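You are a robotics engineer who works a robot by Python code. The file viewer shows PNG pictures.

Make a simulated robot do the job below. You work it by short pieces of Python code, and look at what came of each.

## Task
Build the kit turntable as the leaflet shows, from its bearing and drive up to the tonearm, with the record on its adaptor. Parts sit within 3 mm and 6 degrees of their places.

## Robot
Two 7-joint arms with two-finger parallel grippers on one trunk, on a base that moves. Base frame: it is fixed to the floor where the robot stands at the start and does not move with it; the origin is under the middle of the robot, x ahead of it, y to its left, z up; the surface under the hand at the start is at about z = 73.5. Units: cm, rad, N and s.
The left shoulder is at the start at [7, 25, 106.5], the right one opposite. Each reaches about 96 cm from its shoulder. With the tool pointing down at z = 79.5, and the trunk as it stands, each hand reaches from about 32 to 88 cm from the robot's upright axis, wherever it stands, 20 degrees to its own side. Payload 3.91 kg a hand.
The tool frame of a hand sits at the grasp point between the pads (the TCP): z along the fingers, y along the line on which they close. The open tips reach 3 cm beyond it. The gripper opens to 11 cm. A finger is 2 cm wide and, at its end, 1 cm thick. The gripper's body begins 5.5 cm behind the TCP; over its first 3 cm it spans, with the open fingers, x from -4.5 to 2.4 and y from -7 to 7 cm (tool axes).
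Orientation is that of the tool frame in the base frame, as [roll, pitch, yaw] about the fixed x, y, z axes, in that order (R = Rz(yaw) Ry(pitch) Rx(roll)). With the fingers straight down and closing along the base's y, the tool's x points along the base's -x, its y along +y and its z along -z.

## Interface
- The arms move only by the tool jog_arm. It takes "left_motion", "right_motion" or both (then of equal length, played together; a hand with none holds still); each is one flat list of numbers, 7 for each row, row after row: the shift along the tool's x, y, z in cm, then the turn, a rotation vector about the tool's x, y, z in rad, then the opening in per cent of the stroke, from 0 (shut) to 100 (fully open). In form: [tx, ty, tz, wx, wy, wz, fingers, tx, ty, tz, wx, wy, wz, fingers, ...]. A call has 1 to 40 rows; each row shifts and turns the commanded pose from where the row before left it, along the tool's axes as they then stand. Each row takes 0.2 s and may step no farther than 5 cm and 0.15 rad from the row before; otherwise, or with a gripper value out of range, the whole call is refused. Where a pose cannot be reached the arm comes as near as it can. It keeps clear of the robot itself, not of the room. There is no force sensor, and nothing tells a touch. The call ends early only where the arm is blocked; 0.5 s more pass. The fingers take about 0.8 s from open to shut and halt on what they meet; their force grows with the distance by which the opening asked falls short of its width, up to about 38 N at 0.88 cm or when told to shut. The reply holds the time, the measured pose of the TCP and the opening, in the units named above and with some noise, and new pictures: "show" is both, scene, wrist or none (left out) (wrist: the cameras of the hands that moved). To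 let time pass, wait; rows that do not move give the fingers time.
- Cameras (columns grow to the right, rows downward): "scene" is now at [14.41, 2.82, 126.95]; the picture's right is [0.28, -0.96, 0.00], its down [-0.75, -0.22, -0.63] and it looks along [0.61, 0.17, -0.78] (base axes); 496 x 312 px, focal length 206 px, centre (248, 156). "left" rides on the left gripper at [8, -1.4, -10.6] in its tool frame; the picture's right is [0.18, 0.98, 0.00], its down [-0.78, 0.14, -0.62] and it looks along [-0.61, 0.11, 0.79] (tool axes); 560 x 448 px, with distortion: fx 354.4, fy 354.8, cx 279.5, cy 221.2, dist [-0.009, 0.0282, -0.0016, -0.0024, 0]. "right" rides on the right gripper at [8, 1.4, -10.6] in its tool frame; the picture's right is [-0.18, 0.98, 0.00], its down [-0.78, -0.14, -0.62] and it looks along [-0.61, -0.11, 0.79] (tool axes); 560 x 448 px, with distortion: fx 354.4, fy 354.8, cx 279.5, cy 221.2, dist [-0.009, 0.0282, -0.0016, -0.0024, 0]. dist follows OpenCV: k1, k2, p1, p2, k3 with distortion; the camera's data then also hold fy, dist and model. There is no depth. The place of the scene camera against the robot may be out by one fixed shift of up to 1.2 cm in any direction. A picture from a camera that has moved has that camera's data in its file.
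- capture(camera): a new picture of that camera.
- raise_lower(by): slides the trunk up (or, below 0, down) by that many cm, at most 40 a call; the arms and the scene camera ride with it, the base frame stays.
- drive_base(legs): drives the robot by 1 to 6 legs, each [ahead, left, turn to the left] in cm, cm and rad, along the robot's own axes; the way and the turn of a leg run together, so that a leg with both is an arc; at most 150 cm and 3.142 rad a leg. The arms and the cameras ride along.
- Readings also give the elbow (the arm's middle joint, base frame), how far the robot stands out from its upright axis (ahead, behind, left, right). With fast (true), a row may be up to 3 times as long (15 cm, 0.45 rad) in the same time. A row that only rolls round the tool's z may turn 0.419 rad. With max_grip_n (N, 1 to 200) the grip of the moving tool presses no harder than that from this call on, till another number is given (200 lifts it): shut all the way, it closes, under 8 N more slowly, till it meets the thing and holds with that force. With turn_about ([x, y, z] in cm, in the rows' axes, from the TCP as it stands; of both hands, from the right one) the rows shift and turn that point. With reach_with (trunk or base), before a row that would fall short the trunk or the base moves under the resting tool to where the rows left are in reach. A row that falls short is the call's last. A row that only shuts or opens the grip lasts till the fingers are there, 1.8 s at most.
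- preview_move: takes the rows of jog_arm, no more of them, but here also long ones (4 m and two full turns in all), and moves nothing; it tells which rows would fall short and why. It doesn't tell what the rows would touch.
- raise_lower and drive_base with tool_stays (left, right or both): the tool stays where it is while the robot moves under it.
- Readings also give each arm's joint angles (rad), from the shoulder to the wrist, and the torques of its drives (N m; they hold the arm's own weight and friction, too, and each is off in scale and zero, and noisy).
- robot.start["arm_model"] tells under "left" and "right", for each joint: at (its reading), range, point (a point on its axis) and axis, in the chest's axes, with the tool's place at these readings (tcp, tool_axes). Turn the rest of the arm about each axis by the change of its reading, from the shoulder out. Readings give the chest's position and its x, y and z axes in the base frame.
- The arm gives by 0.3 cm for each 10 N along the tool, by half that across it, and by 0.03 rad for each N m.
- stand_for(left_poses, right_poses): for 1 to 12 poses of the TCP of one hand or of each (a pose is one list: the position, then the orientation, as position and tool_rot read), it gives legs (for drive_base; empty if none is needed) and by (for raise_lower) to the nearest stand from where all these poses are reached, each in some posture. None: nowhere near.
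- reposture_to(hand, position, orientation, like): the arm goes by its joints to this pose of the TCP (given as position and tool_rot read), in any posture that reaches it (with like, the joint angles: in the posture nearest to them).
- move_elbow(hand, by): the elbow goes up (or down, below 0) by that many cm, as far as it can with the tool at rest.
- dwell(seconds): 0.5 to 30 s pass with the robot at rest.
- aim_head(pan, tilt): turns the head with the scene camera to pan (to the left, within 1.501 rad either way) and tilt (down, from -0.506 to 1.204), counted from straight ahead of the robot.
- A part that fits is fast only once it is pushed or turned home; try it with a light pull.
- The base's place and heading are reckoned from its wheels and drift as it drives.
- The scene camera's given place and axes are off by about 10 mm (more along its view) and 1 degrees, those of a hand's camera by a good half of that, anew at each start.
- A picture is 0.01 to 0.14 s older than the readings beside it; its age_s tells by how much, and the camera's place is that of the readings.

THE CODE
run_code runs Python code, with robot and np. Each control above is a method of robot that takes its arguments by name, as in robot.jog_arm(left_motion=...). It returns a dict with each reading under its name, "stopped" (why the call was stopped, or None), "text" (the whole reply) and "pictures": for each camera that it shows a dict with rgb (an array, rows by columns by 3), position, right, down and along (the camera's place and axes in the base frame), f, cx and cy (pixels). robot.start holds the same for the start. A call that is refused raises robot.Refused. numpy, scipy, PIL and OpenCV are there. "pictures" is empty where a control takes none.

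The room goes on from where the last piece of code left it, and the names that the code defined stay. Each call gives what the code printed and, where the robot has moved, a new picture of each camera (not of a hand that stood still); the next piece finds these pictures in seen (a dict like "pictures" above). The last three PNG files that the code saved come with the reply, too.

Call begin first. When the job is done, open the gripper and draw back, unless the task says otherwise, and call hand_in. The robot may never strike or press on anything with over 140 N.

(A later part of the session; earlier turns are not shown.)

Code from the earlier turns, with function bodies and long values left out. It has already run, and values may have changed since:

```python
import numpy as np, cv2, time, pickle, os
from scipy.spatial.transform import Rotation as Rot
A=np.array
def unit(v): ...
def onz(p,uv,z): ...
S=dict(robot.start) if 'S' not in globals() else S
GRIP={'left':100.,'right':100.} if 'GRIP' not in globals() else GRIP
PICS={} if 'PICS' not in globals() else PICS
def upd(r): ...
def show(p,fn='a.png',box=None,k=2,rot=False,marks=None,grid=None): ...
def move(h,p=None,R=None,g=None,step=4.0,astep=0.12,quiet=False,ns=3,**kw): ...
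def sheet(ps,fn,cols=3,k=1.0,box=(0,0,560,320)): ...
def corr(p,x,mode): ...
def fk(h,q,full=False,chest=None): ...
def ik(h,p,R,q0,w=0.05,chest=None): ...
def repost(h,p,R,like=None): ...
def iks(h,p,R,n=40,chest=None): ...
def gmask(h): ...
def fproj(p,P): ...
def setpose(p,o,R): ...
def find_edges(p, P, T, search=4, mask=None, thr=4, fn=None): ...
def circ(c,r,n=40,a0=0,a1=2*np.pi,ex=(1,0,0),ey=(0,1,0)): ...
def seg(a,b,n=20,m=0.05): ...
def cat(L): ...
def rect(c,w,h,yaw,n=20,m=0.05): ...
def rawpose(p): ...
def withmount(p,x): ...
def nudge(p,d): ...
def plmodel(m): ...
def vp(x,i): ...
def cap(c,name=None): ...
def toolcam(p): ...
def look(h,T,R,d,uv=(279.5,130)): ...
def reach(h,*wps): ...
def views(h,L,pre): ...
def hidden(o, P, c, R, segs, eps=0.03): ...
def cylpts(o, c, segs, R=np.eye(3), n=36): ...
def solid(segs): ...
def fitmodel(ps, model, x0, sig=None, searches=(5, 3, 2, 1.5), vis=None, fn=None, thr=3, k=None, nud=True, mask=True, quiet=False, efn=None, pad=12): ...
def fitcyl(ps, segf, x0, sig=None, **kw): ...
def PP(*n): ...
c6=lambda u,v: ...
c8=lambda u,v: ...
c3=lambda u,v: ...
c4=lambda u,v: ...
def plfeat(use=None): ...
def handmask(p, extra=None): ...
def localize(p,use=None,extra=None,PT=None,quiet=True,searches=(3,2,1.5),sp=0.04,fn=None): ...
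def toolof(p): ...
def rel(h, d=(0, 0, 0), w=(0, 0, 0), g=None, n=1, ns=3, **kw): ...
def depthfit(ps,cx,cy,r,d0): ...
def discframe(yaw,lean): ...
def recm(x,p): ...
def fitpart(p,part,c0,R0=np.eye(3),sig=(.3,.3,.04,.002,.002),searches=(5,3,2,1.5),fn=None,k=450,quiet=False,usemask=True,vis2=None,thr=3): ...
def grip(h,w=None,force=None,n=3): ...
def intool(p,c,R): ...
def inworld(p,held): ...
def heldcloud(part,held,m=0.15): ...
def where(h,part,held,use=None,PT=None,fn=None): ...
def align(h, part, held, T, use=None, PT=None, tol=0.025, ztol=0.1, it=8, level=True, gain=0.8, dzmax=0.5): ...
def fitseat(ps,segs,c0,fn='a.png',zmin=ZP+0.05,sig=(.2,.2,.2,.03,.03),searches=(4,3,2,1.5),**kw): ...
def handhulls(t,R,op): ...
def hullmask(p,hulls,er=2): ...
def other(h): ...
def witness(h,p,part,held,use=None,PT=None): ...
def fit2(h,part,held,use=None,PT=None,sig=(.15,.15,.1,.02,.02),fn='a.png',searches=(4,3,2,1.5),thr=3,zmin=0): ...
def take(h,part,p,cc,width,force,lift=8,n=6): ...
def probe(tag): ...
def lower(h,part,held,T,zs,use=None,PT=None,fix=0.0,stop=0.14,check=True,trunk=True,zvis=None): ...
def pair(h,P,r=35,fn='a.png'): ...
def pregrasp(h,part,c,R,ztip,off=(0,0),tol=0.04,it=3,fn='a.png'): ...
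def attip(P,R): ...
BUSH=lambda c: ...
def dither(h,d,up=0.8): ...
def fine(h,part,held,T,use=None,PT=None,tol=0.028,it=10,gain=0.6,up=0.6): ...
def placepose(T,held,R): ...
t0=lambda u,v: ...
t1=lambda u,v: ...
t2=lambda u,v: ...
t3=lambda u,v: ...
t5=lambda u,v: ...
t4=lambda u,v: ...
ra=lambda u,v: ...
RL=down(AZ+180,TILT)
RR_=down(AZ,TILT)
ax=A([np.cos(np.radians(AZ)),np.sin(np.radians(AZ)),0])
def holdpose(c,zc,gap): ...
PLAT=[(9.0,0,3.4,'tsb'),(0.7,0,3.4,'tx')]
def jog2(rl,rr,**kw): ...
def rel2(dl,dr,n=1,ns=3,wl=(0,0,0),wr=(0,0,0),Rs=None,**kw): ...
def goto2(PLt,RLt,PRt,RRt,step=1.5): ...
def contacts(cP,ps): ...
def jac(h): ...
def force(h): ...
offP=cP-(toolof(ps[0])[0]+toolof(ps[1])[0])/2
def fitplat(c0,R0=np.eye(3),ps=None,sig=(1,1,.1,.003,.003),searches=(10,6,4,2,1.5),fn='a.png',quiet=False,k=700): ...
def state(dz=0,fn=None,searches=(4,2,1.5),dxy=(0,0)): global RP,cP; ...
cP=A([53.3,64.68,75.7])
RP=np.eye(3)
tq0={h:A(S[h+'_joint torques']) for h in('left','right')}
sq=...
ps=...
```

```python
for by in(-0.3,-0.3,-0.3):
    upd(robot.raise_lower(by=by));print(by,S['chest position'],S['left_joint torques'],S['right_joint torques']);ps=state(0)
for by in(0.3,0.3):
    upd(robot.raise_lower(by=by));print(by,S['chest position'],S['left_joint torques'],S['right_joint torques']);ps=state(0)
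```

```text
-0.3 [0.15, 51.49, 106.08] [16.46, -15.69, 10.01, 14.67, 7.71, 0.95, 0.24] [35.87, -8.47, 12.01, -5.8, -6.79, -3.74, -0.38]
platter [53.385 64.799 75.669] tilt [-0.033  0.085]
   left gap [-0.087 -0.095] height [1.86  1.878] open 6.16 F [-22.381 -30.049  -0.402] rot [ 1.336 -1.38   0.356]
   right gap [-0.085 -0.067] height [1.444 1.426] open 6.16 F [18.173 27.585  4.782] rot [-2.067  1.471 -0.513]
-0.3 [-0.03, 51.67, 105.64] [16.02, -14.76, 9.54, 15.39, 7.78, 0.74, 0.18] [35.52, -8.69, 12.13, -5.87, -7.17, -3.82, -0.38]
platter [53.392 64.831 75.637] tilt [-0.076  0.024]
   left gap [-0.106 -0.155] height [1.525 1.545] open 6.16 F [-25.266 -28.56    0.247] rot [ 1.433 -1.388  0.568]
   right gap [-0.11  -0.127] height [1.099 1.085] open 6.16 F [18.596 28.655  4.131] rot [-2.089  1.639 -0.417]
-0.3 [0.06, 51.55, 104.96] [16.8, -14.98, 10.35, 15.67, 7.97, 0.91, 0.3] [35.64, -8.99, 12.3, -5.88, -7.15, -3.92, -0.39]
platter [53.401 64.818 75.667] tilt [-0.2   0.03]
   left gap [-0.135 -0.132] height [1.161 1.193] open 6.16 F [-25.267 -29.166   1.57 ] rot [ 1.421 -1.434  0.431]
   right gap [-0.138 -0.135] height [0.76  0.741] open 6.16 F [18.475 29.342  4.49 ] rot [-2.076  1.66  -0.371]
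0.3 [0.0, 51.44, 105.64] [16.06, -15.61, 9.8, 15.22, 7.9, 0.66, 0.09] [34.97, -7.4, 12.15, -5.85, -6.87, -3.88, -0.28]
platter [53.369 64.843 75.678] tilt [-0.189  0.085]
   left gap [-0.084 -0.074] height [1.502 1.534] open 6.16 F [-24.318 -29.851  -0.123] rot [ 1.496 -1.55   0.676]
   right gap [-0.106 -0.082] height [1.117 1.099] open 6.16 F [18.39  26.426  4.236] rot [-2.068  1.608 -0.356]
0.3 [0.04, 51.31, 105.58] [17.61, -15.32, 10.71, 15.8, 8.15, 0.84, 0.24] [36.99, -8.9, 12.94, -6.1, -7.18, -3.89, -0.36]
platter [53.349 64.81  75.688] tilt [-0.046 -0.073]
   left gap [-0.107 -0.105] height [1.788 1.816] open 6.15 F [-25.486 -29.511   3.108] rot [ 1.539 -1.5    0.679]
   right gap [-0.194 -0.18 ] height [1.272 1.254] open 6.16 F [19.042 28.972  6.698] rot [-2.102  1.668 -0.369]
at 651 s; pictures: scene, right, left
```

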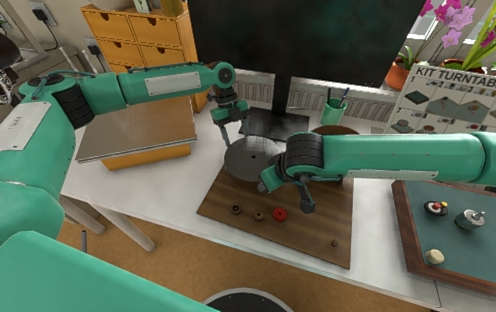

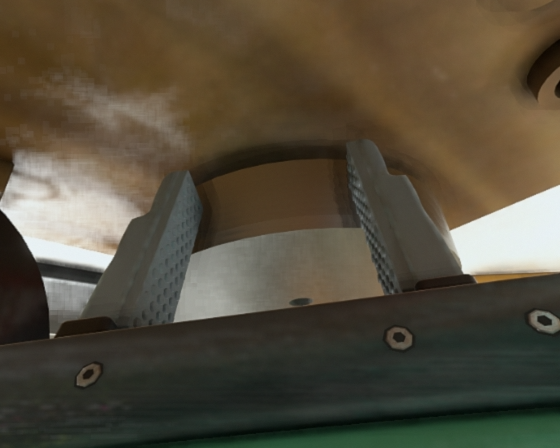

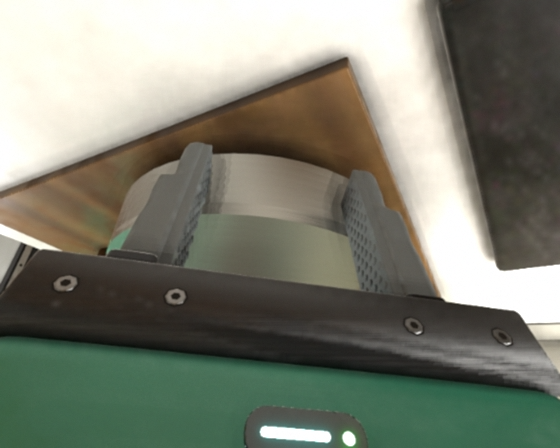

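```python
rel2(ax*sq,-ax*sq,n=8);sq=0;ps=state()
rel2(ax*1.0,-ax*1.0,n=2)
upd(robot.raise_lower(by=18))
cP,RP,ps=fitplat(cP,sig=(1,1,.1,.01,.01),searches=(5,3,2,1.5),fn=None)
def hookR(az,tilt,side=1):
    a=np.radians(az);t=np.radians(tilt);z=A([np.cos(a)*np.sin(t),np.sin(a)*np.sin(t),-np.cos(t)]);x=side*A([-np.sin(a),np.cos(a),0]);return np.c_[x,np.cross(z,x),z]
def hookpose(c,R,w,r,z):
    # lower pad's tip edge at radius r, height z
    u=unit(R[:,2]*[1,1,0]);s=-np.sign(R[2,1]);return A([c[0],c[1],z])-u*r-R@[0,s*w/2,3]
for h,az in(('left',240),('right',60)):
    for side in(1,-1):
        R=hookR(az,50,side);P=hookpose(cP,R,6,8.4,75.2+18);q0=A(S[h+'_joint angles']);q0[6]+=side*1.4*(1 if h=='right' else -1)
        q,e=ik(h,P,R,q0,w=0.3);print(h,side,P,q,round(e,3),fk(h,q,True)[2][[3,5]].ravel())
print(S['chest position'],S['left_joint angles'],S['right_joint angles'])
```

```text
platter [53.274 64.775 75.642] tilt [-0.281 -0.102]
   left gap [0.141 0.27 ] height [1.518 1.574] open 5.99 F [-1.011  0.561  1.472] rot [-0.401 -0.025  0.209]
   right gap [0.367 0.423] height [1.589 1.559] open 5.99 F [-0.163 -2.657  2.209] rot [-0.076  0.02   0.004]
fit [ 0.053 -0.055  0.026 -0.003  0.   ] sd [0.016 0.017 0.017 0.001 0.001] rms 0.37 n [261, 251]
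platter [53.327 64.719 75.668] tilt [ 0.15  -0.004]
left 1 [57.711 72.314 97.426] [ 0.757  0.596 -0.571  1.449  1.749 -1.84  -2.992] 0.054 [ 31.422  97.73  100.576  64.972  84.902 109.662]
left -1 [57.711 72.314 97.426] [ 1.261  0.837 -1.464  1.448  2.264 -1.402 -0.055] 0.001 [ 34.089 104.514 115.519  64.982  84.925 109.638]
right 1 [48.942 57.125 97.426] [ 1.29   0.527 -1.687  2.099 -2.519  0.782 -0.737] 0.003 [ 40.811   7.72  113.767  41.659  44.531 109.634]
right -1 [48.942 57.125 97.426] [ 1.881  0.264 -2.289  2.092 -2.852  0.517 -2.992] 1.633 [ 44.295  17.086 134.498  41.886  45.516 110.86 ]
[0.23, 51.47, 123.89] [1.407, 0.771, -1.548, 1.475, 1.902, -1.464, -1.6] [1.518, 0.379, -1.782, 2.108, -2.101, 1.138, -2.159]
at 658 s; pictures: scene, right, left
```

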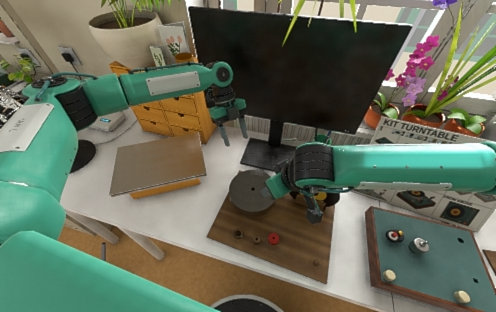

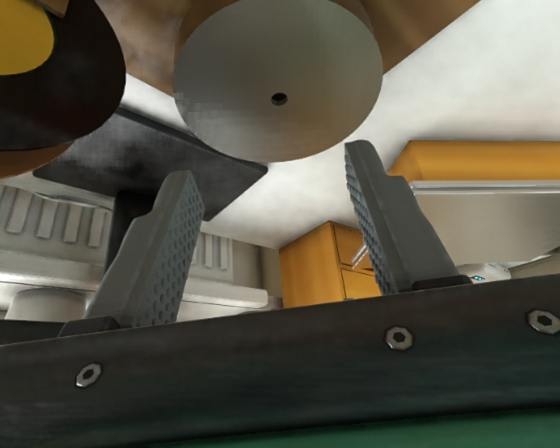

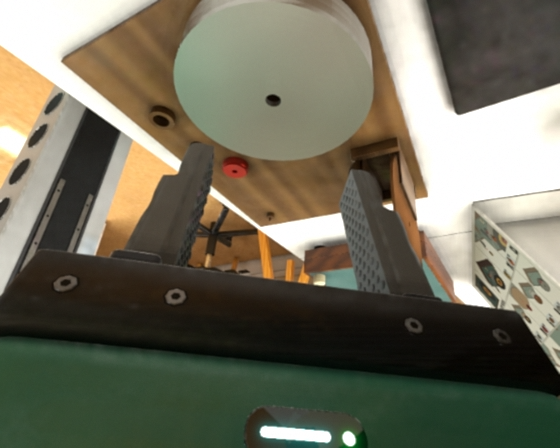

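```python
sc=cap('scene')
for z in(82,83,84): print(z,onz(sc,(200,182),z),onz(sc,(203,134),z),onz(PICS['TL1'],(494,238),z),onz(PICS['TL3'],((1598-896)/1.6,425/1.6),z))
show(sc,'a.png',box=(100,40,340,240),k=5,grid=20)
ims=[show(PICS['TL1'],None,box=(440,160,560,300),k=5,grid=20),show(PICS['TL3'],None,box=(400,180,560,320),k=5,grid=20)]
sheet(ims,'b.png',cols=2)
```

```text
82 [49.514 83.325 82.   ] [73.168 93.281 82.   ] [51.279 84.066 82.   ] [51.535 86.772 82.   ]
83 [48.954 82.861 83.   ] [72.231 92.658 83.   ] [50.584 83.131 83.   ] [49.085 84.501 83.   ]
84 [48.395 82.397 84.   ] [71.294 92.035 84.   ] [49.889 82.196 84.   ] [46.634 82.229 84.   ]
at 658 s; pictures: a.png, b.png
```

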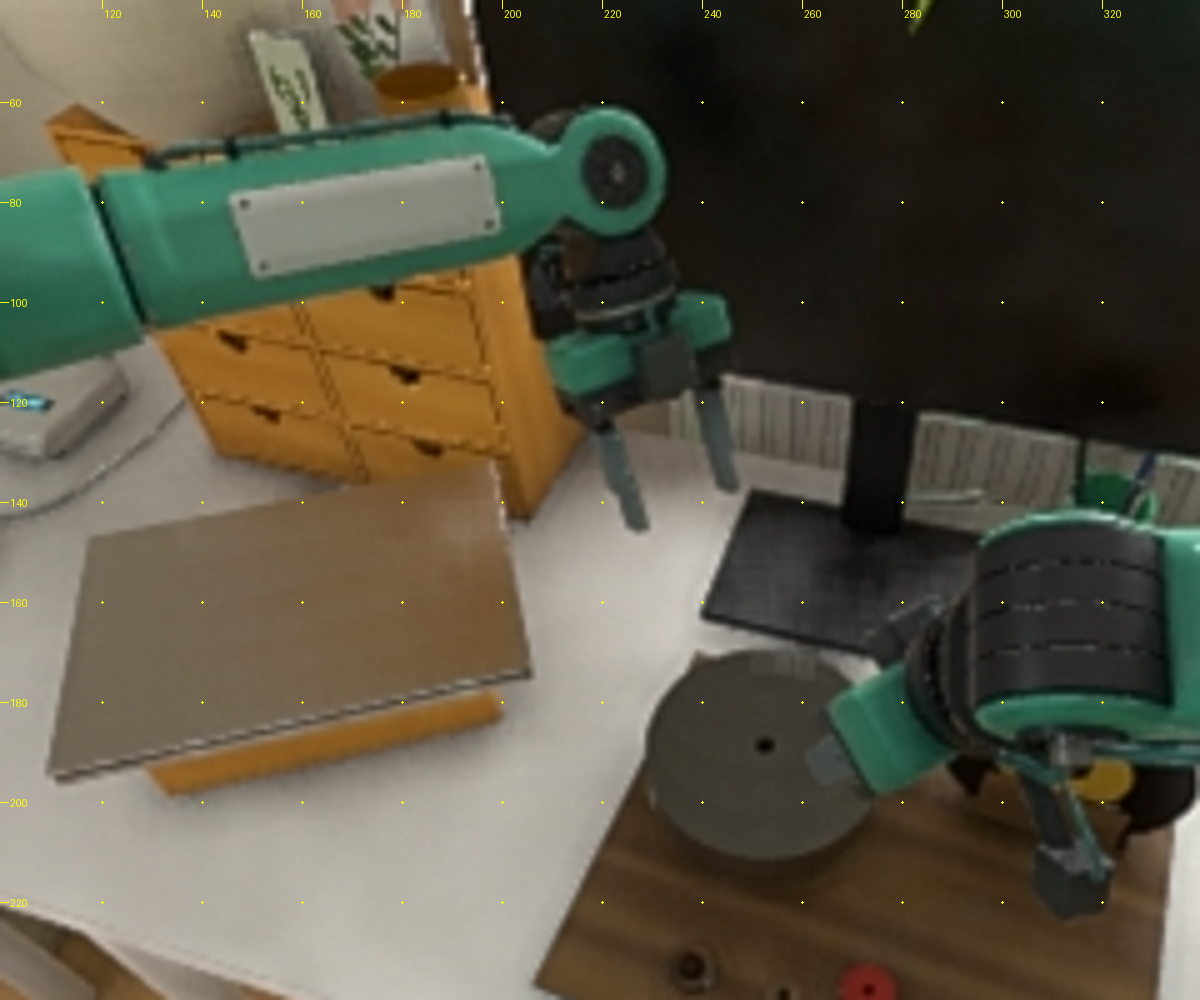

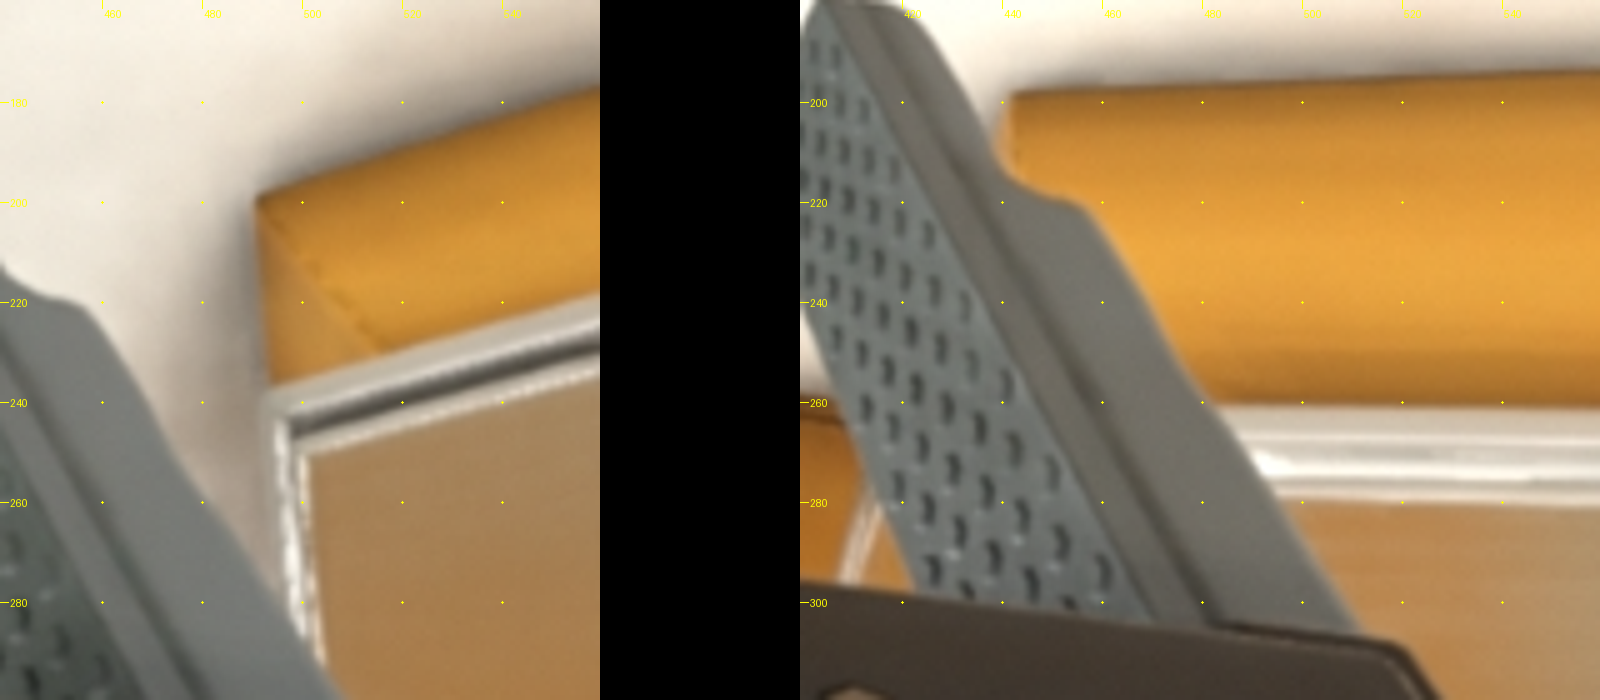

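```python
AZ=60;TILT=40;OPW=7.6;ax=A([np.cos(np.radians(AZ)),np.sin(np.radians(AZ)),0])
RL=hookR(AZ+180,TILT,-1);RR_=hookR(AZ,TILT,1)
a=hookpose(cP,RL,OPW,10.0,75.1+18);b=hookpose(cP,RR_,OPW,10.0,75.1+18);print(a,b)
if reach('left',(a+[0,0,1],RL)) and reach('right',(b+[0,0,1],RR_)):
    move('left',a+[0,0,1],RL,g=OPW/11*100);move('right',b+[0,0,1],RR_,g=OPW/11*100)
    goto2(a,RL,b,RR_)
    print(S['left_joint angles'],S['right_joint angles'],S['left_elbow'],S['right_elbow'],S['stands out'])
    upd(robot.raise_lower(by=-12))
    cP,RP,ps=fitplat(cP,sig=(1,1,.1,.01,.01),searches=(5,3,2,1.5))
    show(cap('scene'),'b.png',box=(100,40,380,260),k=4.5)
```

```text
[57.835 72.529 97.841] [48.818 56.91  97.841]
left at [57.66 72.68 98.95] err [ 0.175 -0.151 -0.109] [-0.29  -0.098 -0.286] open 7.57
right at [48.82 56.84 98.85] err [-0.002  0.07  -0.009] [-0.03  -0.115 -0.115] open 7.57
err (array([-0.025, -0.061,  0.051]), array([0.237, 0.127, 0.286])) (array([ 0.058,  0.07 , -0.019]), array([-0.03 , -0.115, -0.23 ]))
[1.44, 0.85, -1.66, 1.536, 2.204, -1.309, 0.003] [1.152, 0.482, -1.445, 2.084, -2.293, 1.079, -0.995] [34.34, 104.83, 119.84] [39.82, 9.4, 109.12] [70.3, 29.0, 61.4, 48.6]
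fit [-0.005 -0.037  0.072  0.    -0.001] sd [0.016 0.016 0.016 0.001 0.001] rms 0.48 n [221, 214]
platter [53.322 64.682 75.74 ] tilt [-0.028  0.076]
at 668 s; pictures: scene, right, left, a.png, b.png
```

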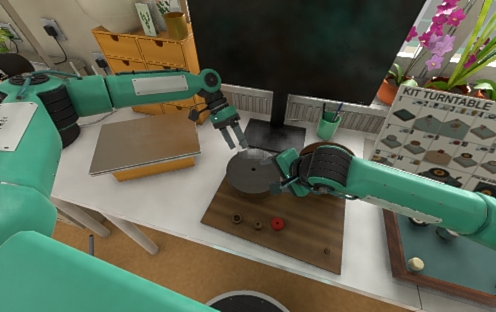

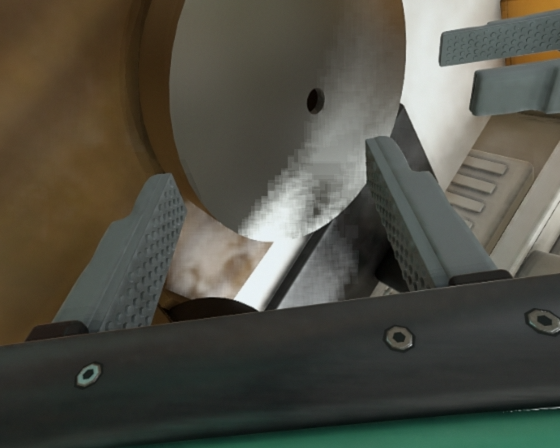

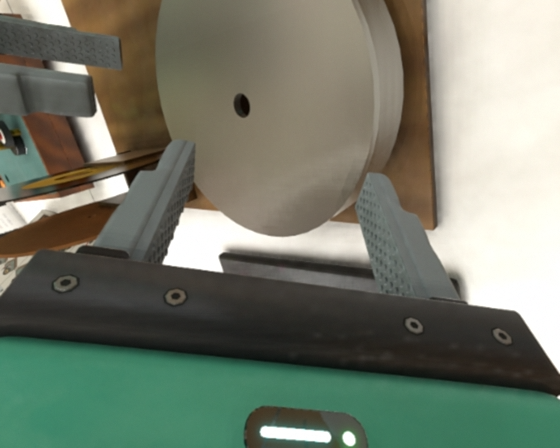

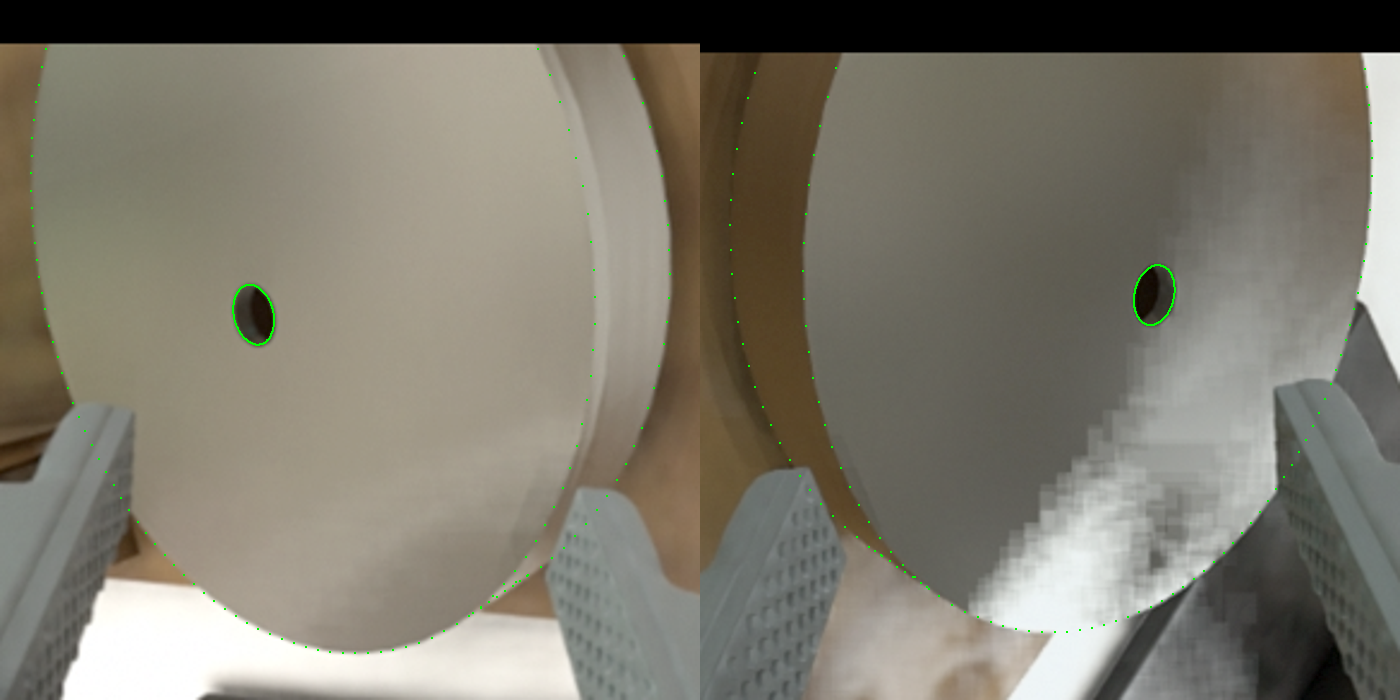

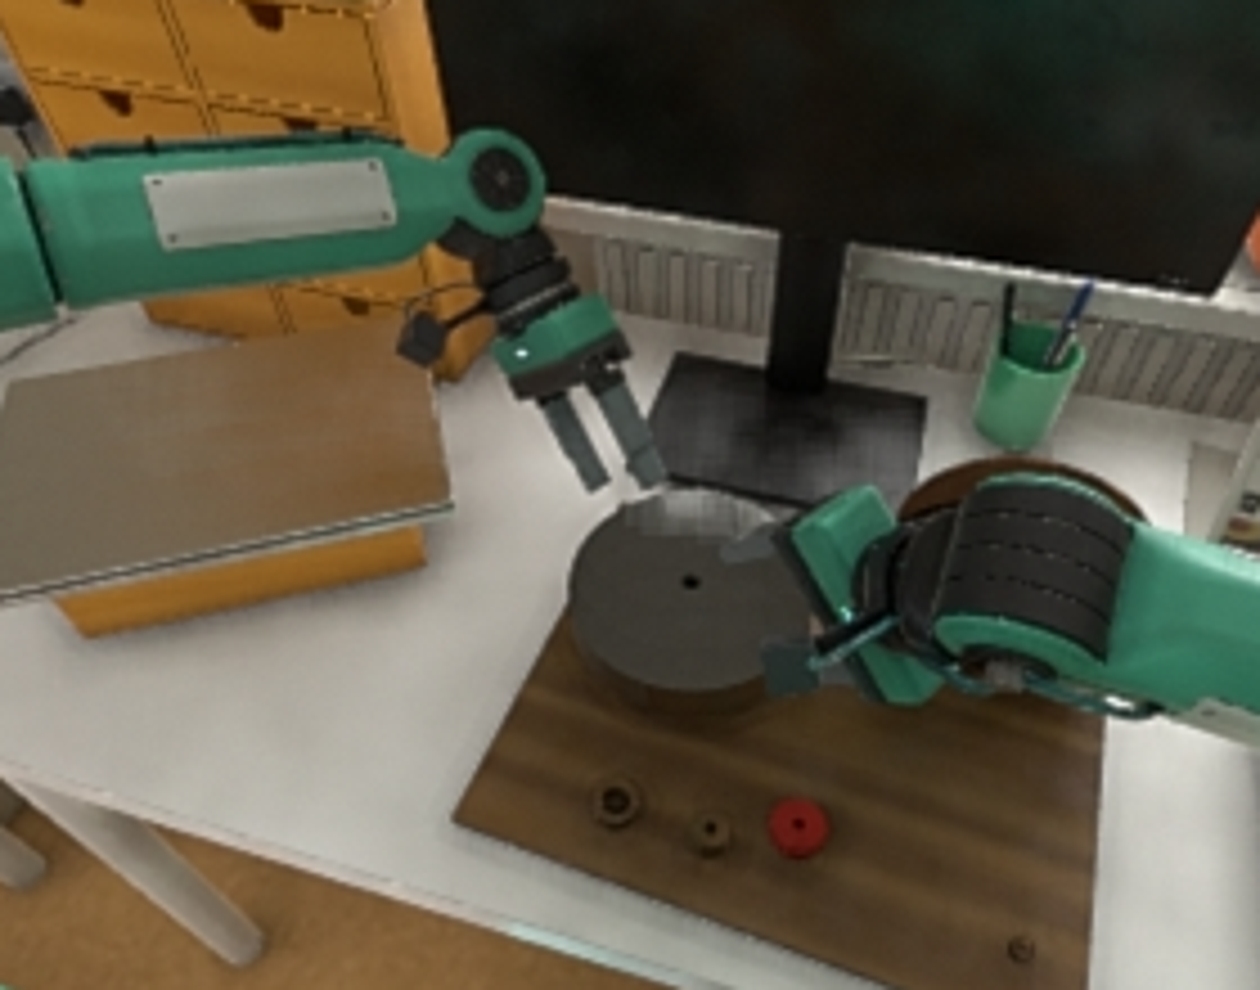

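```python
upd(robot.move_elbow(hand='right',by=13));print(S['right_elbow'],S['right_joint angles'])
def hookinfo(ps):
    for p,Rn in zip(ps,(RL,RR_)):
        t,R=toolof(p);s=-np.sign(R[2,1]);lo=t+R@[0,s*p['open']/2,3];hi=t+R@[0,-s*p['open']/2,3];q=RP.T@(lo-cP);u=RP.T@(hi-cP)
        n=RP.T@(-s*R[:,1]);e=-9*unit(n*[1,1,0]);lat=A([-ax[1],ax[0],0])
        print('  ',p['cam'],'low tip z %.2f r %.2f rel %.2f lat %.2f | rim off pad %.2f, from tip %.2f | upper over top %.2f'%(lo[2],np.hypot(*q[:2]),q[2],q@lat,(e-q)@n,(q-e)@(RP.T@R[:,2]),u[2]-3.4),'open',p['open'],'F',force(p['cam']))
def state(dz=0,fn=None,searches=(4,2,1.5),dxy=(0,0),sig=(.3,.3,.3,.01,.01)):
    global cP,RP
    cP,RP,ps=fitplat(cP+[dxy[0],dxy[1],dz],RP,sig=sig,searches=searches,fn=fn,quiet=True);hookinfo(ps);return ps
a=hookpose(cP,RL,OPW,9.8,81.1);b=hookpose(cP,RR_,OPW,9.8,81.1);goto2(a,RL,b,RR_)
upd(robot.raise_lower(by=-3.5));tq0={h:A(S[h+'_joint torques']) for h in('left','right')};ps=state()
upd(robot.raise_lower(by=-1.8));ps=state(fn='a.png')
show(cap('scene'),'b.png',box=(100,40,380,260),k=4.5)
```

```text
[43.04, 10.46, 110.23] [1.552, 0.447, -1.868, 2.086, -2.29, 0.798, -0.679]
err (array([0.02 , 0.118, 0.001]), array([-0.191, -0.155, -0.172])) (array([-0.157, -0.034,  0.031]), array([-0.051, -0.036, -0.115]))
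platter [53.353 64.746 75.657] tilt [-0.001  0.035]
   left low tip z 77.69 r 9.64 rel 2.03 lat 0.09 | rim off pad -0.81, from tip -1.97 | upper over top 3.49 open 7.57 F [0. 0. 0.]
   right low tip z 77.56 r 9.74 rel 1.91 lat -0.07 | rim off pad -0.67, from tip -1.94 | upper over top 3.38 open 7.57 F [0. 0. 0.]
platter [53.321 64.776 75.658] tilt [0.069 0.091]
   left low tip z 75.89 r 9.72 rel 0.24 lat 0.07 | rim off pad 0.40, from tip -0.65 | upper over top 1.69 open 7.57 F [-0.369  0.071  0.416]
   right low tip z 75.82 r 9.85 rel 0.16 lat -0.08 | rim off pad 0.55, from tip -0.66 | upper over top 1.63 open 7.57 F [-1.079 -1.956  0.646]
at 672 s; pictures: scene, right, left, a.png, b.png
```

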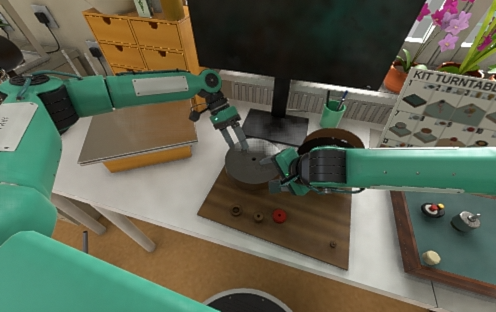

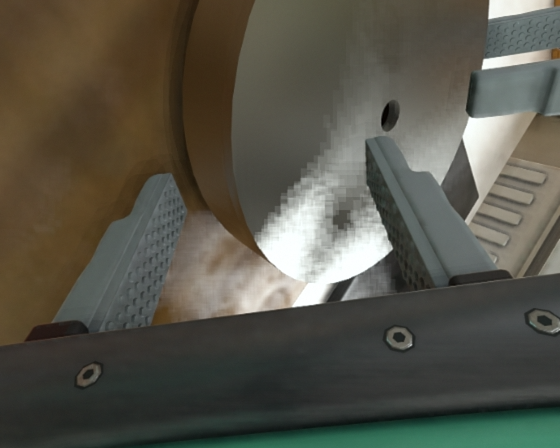

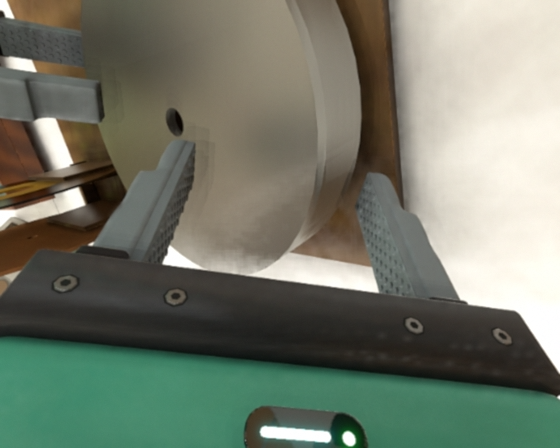

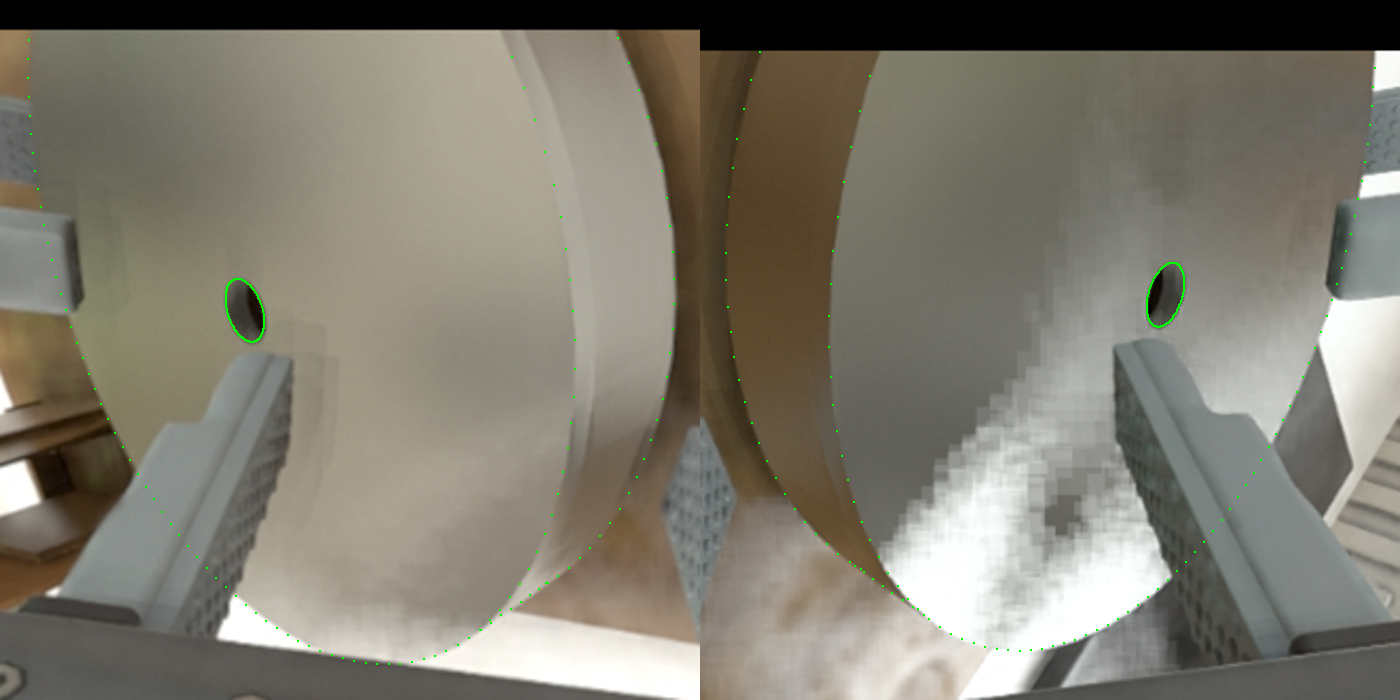

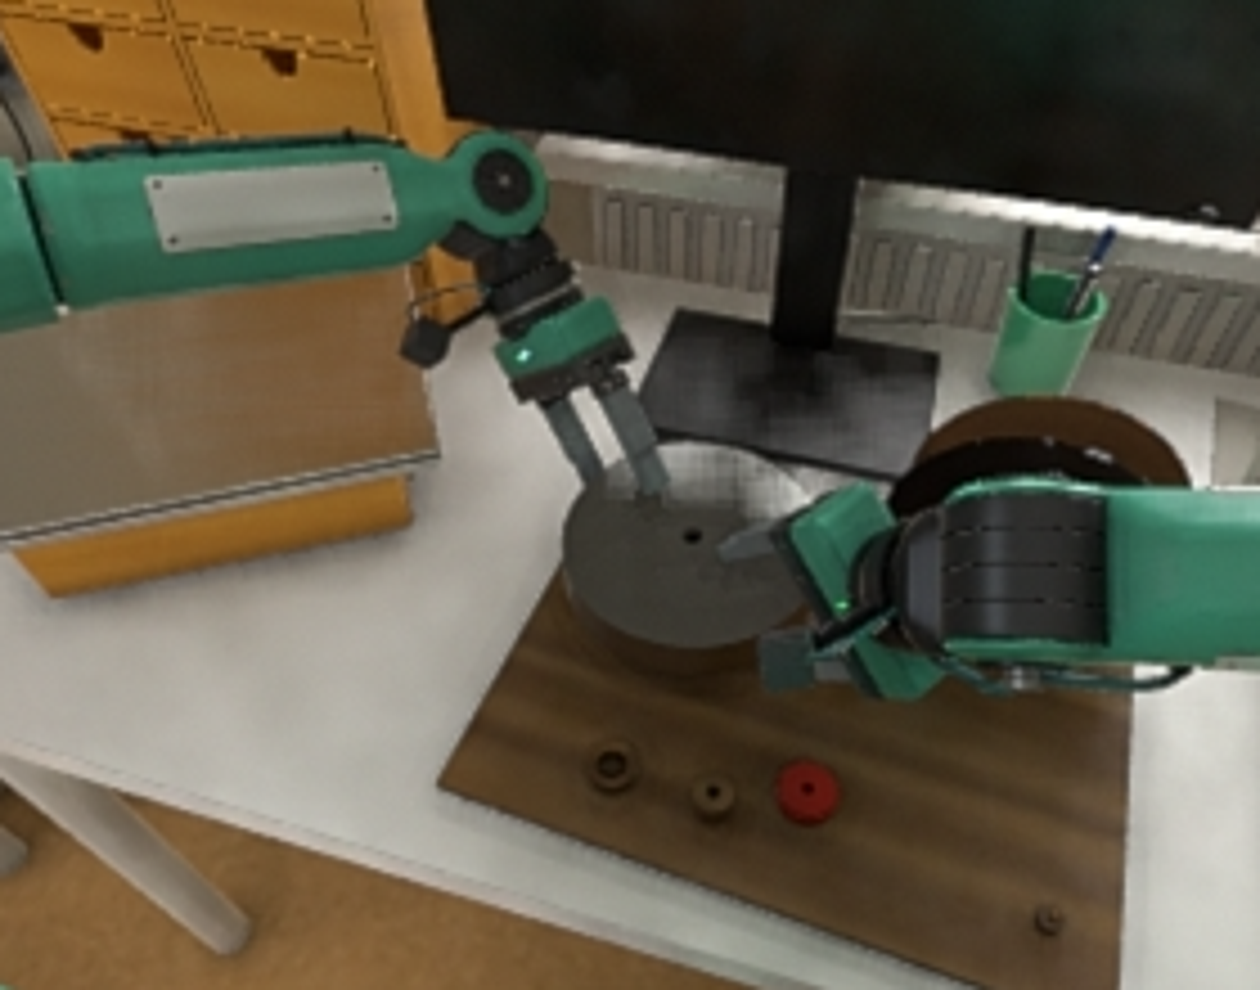

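```python
upd(robot.raise_lower(by=-0.55));ps=state()
upd(robot.raise_lower(by=-0.25));ps=state()
def tips(ps):
    out=[]
    for p in ps:
        t,R=toolof(p);s=-np.sign(R[2,1]);out.append(t+R@[0,s*p['open']/2,3])
    return out
def settips(ps,r,z,n=4):
    lo=tips(ps);c=A([cP[0],cP[1],z]);rel2(c+r*ax-lo[0],c-r*ax-lo[1],n=n)
settips(ps,8.8,75.05);ps=state()
settips(ps,8.35,75.05);ps=state()
upd(robot.raise_lower(by=0.6));ps=state(0.5,fn='a.png',searches=(8,5,3,1.5))
```

```text
platter [53.25  64.687 75.658] tilt [0.067 0.096]
   left low tip z 75.35 r 9.64 rel -0.30 lat -0.02 | rim off pad 0.69, from tip -0.18 | upper over top 1.15 open 7.57 F [-0.754  1.675  0.766]
   right low tip z 75.24 r 9.74 rel -0.42 lat -0.05 | rim off pad 0.84, from tip -0.16 | upper over top 1.05 open 7.57 F [-0.37  -0.02   0.018]
platter [53.322 64.744 75.661] tilt [0.021 0.104]
   left low tip z 75.14 r 9.69 rel -0.53 lat -0.06 | rim off pad 0.87, from tip -0.04 | upper over top 0.93 open 7.57 F [-2.142  1.864  2.515]
   right low tip z 74.93 r 9.75 rel -0.73 lat -0.02 | rim off pad 1.04, from tip 0.07 | upper over top 0.74 open 7.58 F [-0.734 -1.738  1.889]
platter [53.3   64.753 75.665] tilt [0.044 0.153]
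   left low tip z 74.95 r 8.79 rel -0.72 lat 0.06 | rim off pad 0.30, from tip 0.68 | upper over top 0.74 open 7.57 F [-0.852  1.387  0.896]
   right low tip z 75.00 r 8.86 rel -0.65 lat -0.09 | rim off pad 0.32, from tip 0.59 | upper over top 0.81 open 7.57 F [-1.494 -4.096  2.418]
platter [53.264 64.716 75.685] tilt [0.032 0.135]
   left low tip z 75.07 r 8.47 rel -0.62 lat -0.08 | rim off pad -0.01, from tip 0.82 | upper over top 0.85 open 7.61 F [-3.453 -0.949  3.747]
   right low tip z 75.01 r 8.46 rel -0.67 lat 0.00 | rim off pad 0.01, from tip 0.86 | upper over top 0.81 open 7.63 F [0.567 0.981 3.905]
platter [53.335 64.818 76.189] tilt [-0.025  0.172]
   left low tip z 75.52 r 8.49 rel -0.68 lat -0.05 | rim off pad 0.05, from tip 0.85 | upper over top 0.81 open 7.62 F [-2.27  -1.583  4.92 ]
   right low tip z 75.59 r 8.50 rel -0.58 lat -0.00 | rim off pad -0.02, from tip 0.77 | upper over top 0.89 open 7.64 F [ 0.81  -0.043  5.689]
at 677 s; pictures: scene, right, left, a.png
```

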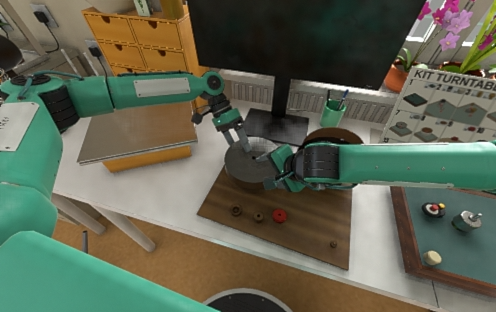

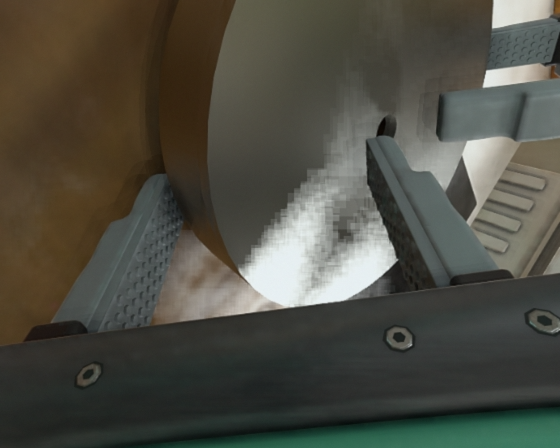

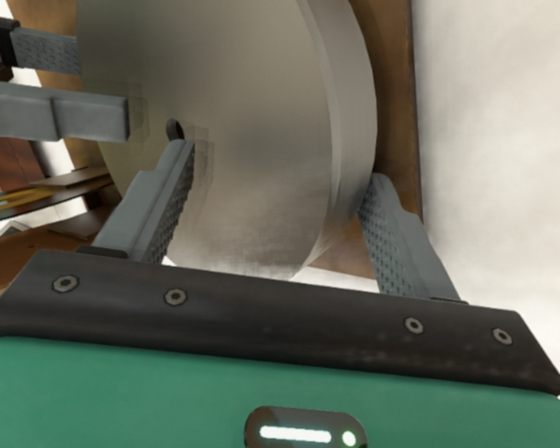

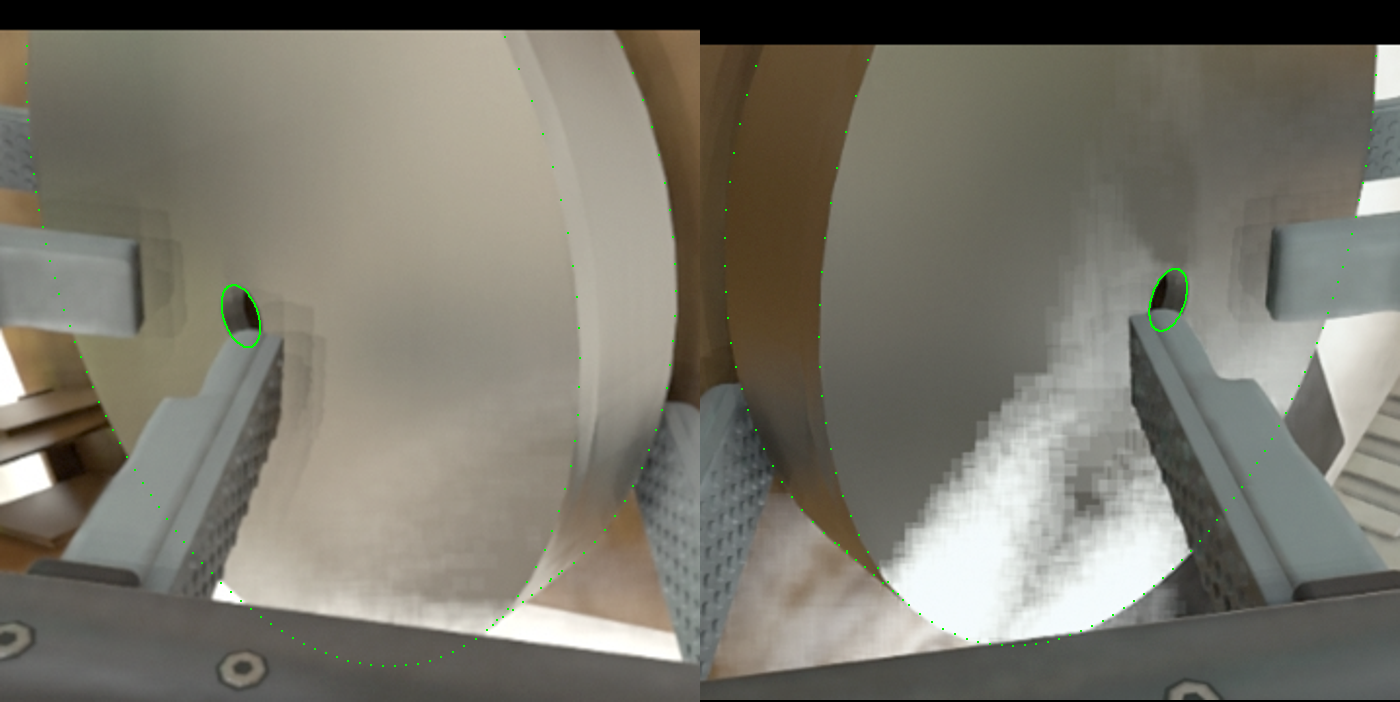

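```python
for w_ in(7.15,6.7):
    GRIP['left']=GRIP['right']=w_/11*100;rel2((0,0,0),(0,0,0),ns=4);ps=state(0.1,searches=(6,4,2,1.5))
upd(robot.dwell(seconds=5));ps=state(0,fn='a.png')
```

```text
platter [53.339 64.792 76.409] tilt [-0.112  0.162]
   left low tip z 75.73 r 8.43 rel -0.71 lat -0.04 | rim off pad 0.01, from tip 0.91 | upper over top 0.50 open 7.23 F [-4.021 -4.403  4.291]
   right low tip z 75.70 r 8.44 rel -0.68 lat -0.01 | rim off pad -0.00, from tip 0.88 | upper over top 0.51 open 7.23 F [2.476 3.796 4.899]
platter [53.375 64.84  76.7  ] tilt [-0.385  0.514]
   left low tip z 75.92 r 8.23 rel -0.87 lat -0.00 | rim off pad -0.03, from tip 1.16 | upper over top 0.10 open 6.78 F [-5.022 -5.121  4.33 ]
   right low tip z 75.81 r 8.33 rel -0.80 lat -0.01 | rim off pad -0.02, from tip 1.05 | upper over top 0.10 open 6.82 F [2.683 4.451 5.298]
platter [53.377 64.844 76.702] tilt [-0.414  0.5  ]
   left low tip z 75.92 r 8.23 rel -0.87 lat -0.01 | rim off pad -0.03, from tip 1.16 | upper over top 0.10 open 6.78 F [-5.197 -5.171  4.05 ]
   right low tip z 75.81 r 8.33 rel -0.80 lat -0.00 | rim off pad -0.01, from tip 1.05 | upper over top 0.10 open 6.82 F [1.901 2.932 5.698]
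at 685 s; pictures: scene, right, left, a.png
```

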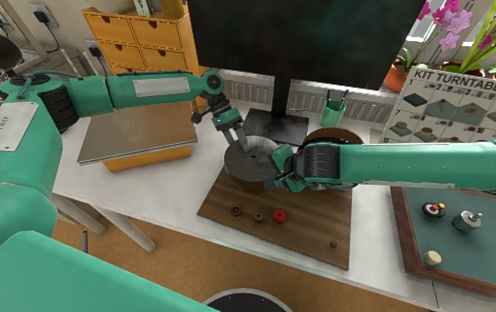

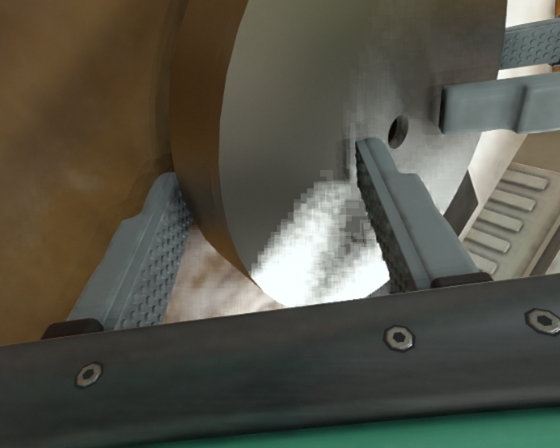

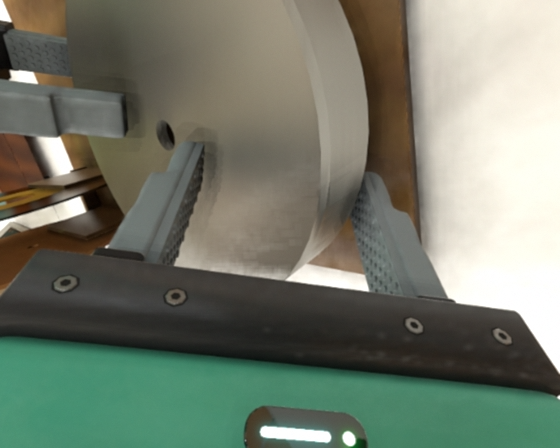

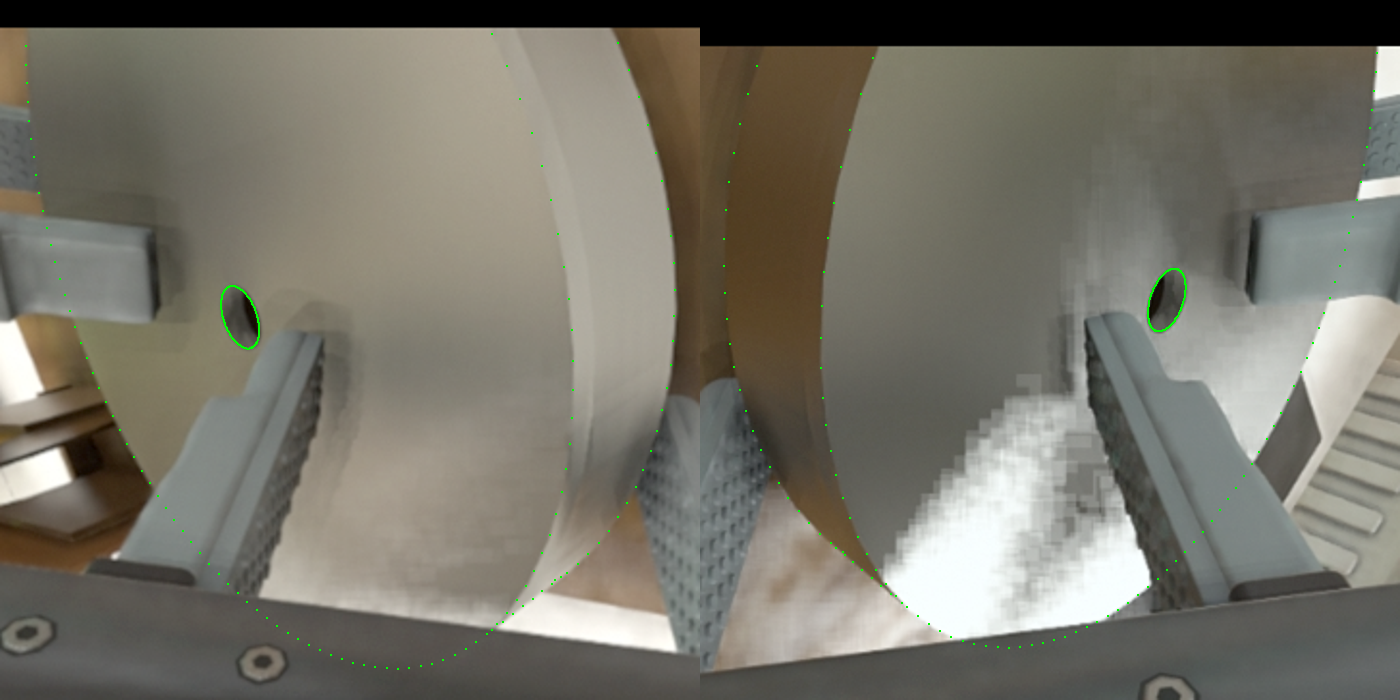

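```python
upd(robot.raise_lower(by=-0.5));ps=state(-0.5)
for w_ in(6.35,5.95):
    GRIP['left']=GRIP['right']=w_/11*100;rel2((0,0,0),(0,0,0),ns=4);ps=state(0.1,searches=(6,4,2,1.5),fn='a.png')
print(S['left_joint torques'],S['right_joint torques'])
```

```text
platter [53.37  64.883 76.196] tilt [-0.313  0.627]
   left low tip z 75.38 r 8.31 rel -0.90 lat 0.01 | rim off pad 0.05, from tip 1.14 | upper over top 0.06 open 6.78 F [-4.365 -4.843  3.445]
   right low tip z 75.37 r 8.40 rel -0.74 lat -0.00 | rim off pad 0.01, from tip 0.95 | upper over top 0.16 open 6.82 F [3.37  5.913 3.491]
platter [53.396 64.806 76.277] tilt [-0.578  0.323]
   left low tip z 75.51 r 8.19 rel -0.86 lat 0.04 | rim off pad -0.06, from tip 1.18 | upper over top 0.01 open 6.56 F [-6.209 -7.366  3.456]
   right low tip z 75.37 r 8.27 rel -0.81 lat -0.04 | rim off pad -0.05, from tip 1.09 | upper over top -0.01 open 6.65 F [3.411 6.028 6.207]
platter [53.351 64.853 76.317] tilt [-0.28   0.211]
   left low tip z 75.51 r 8.21 rel -0.86 lat 0.04 | rim off pad -0.03, from tip 1.16 | upper over top -0.01 open 6.5 F [-6.664 -9.958  3.812]
   right low tip z 75.48 r 8.29 rel -0.79 lat -0.05 | rim off pad -0.04, from tip 1.06 | upper over top 0.01 open 6.52 F [4.062 9.485 4.57 ]
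[21.81, -4.0, 11.6, 5.59, 2.37, 0.2, -0.01] [31.05, -4.62, 8.37, -0.64, -1.65, -1.32, -0.11]
at 689 s; pictures: scene, right, left, a.png
```

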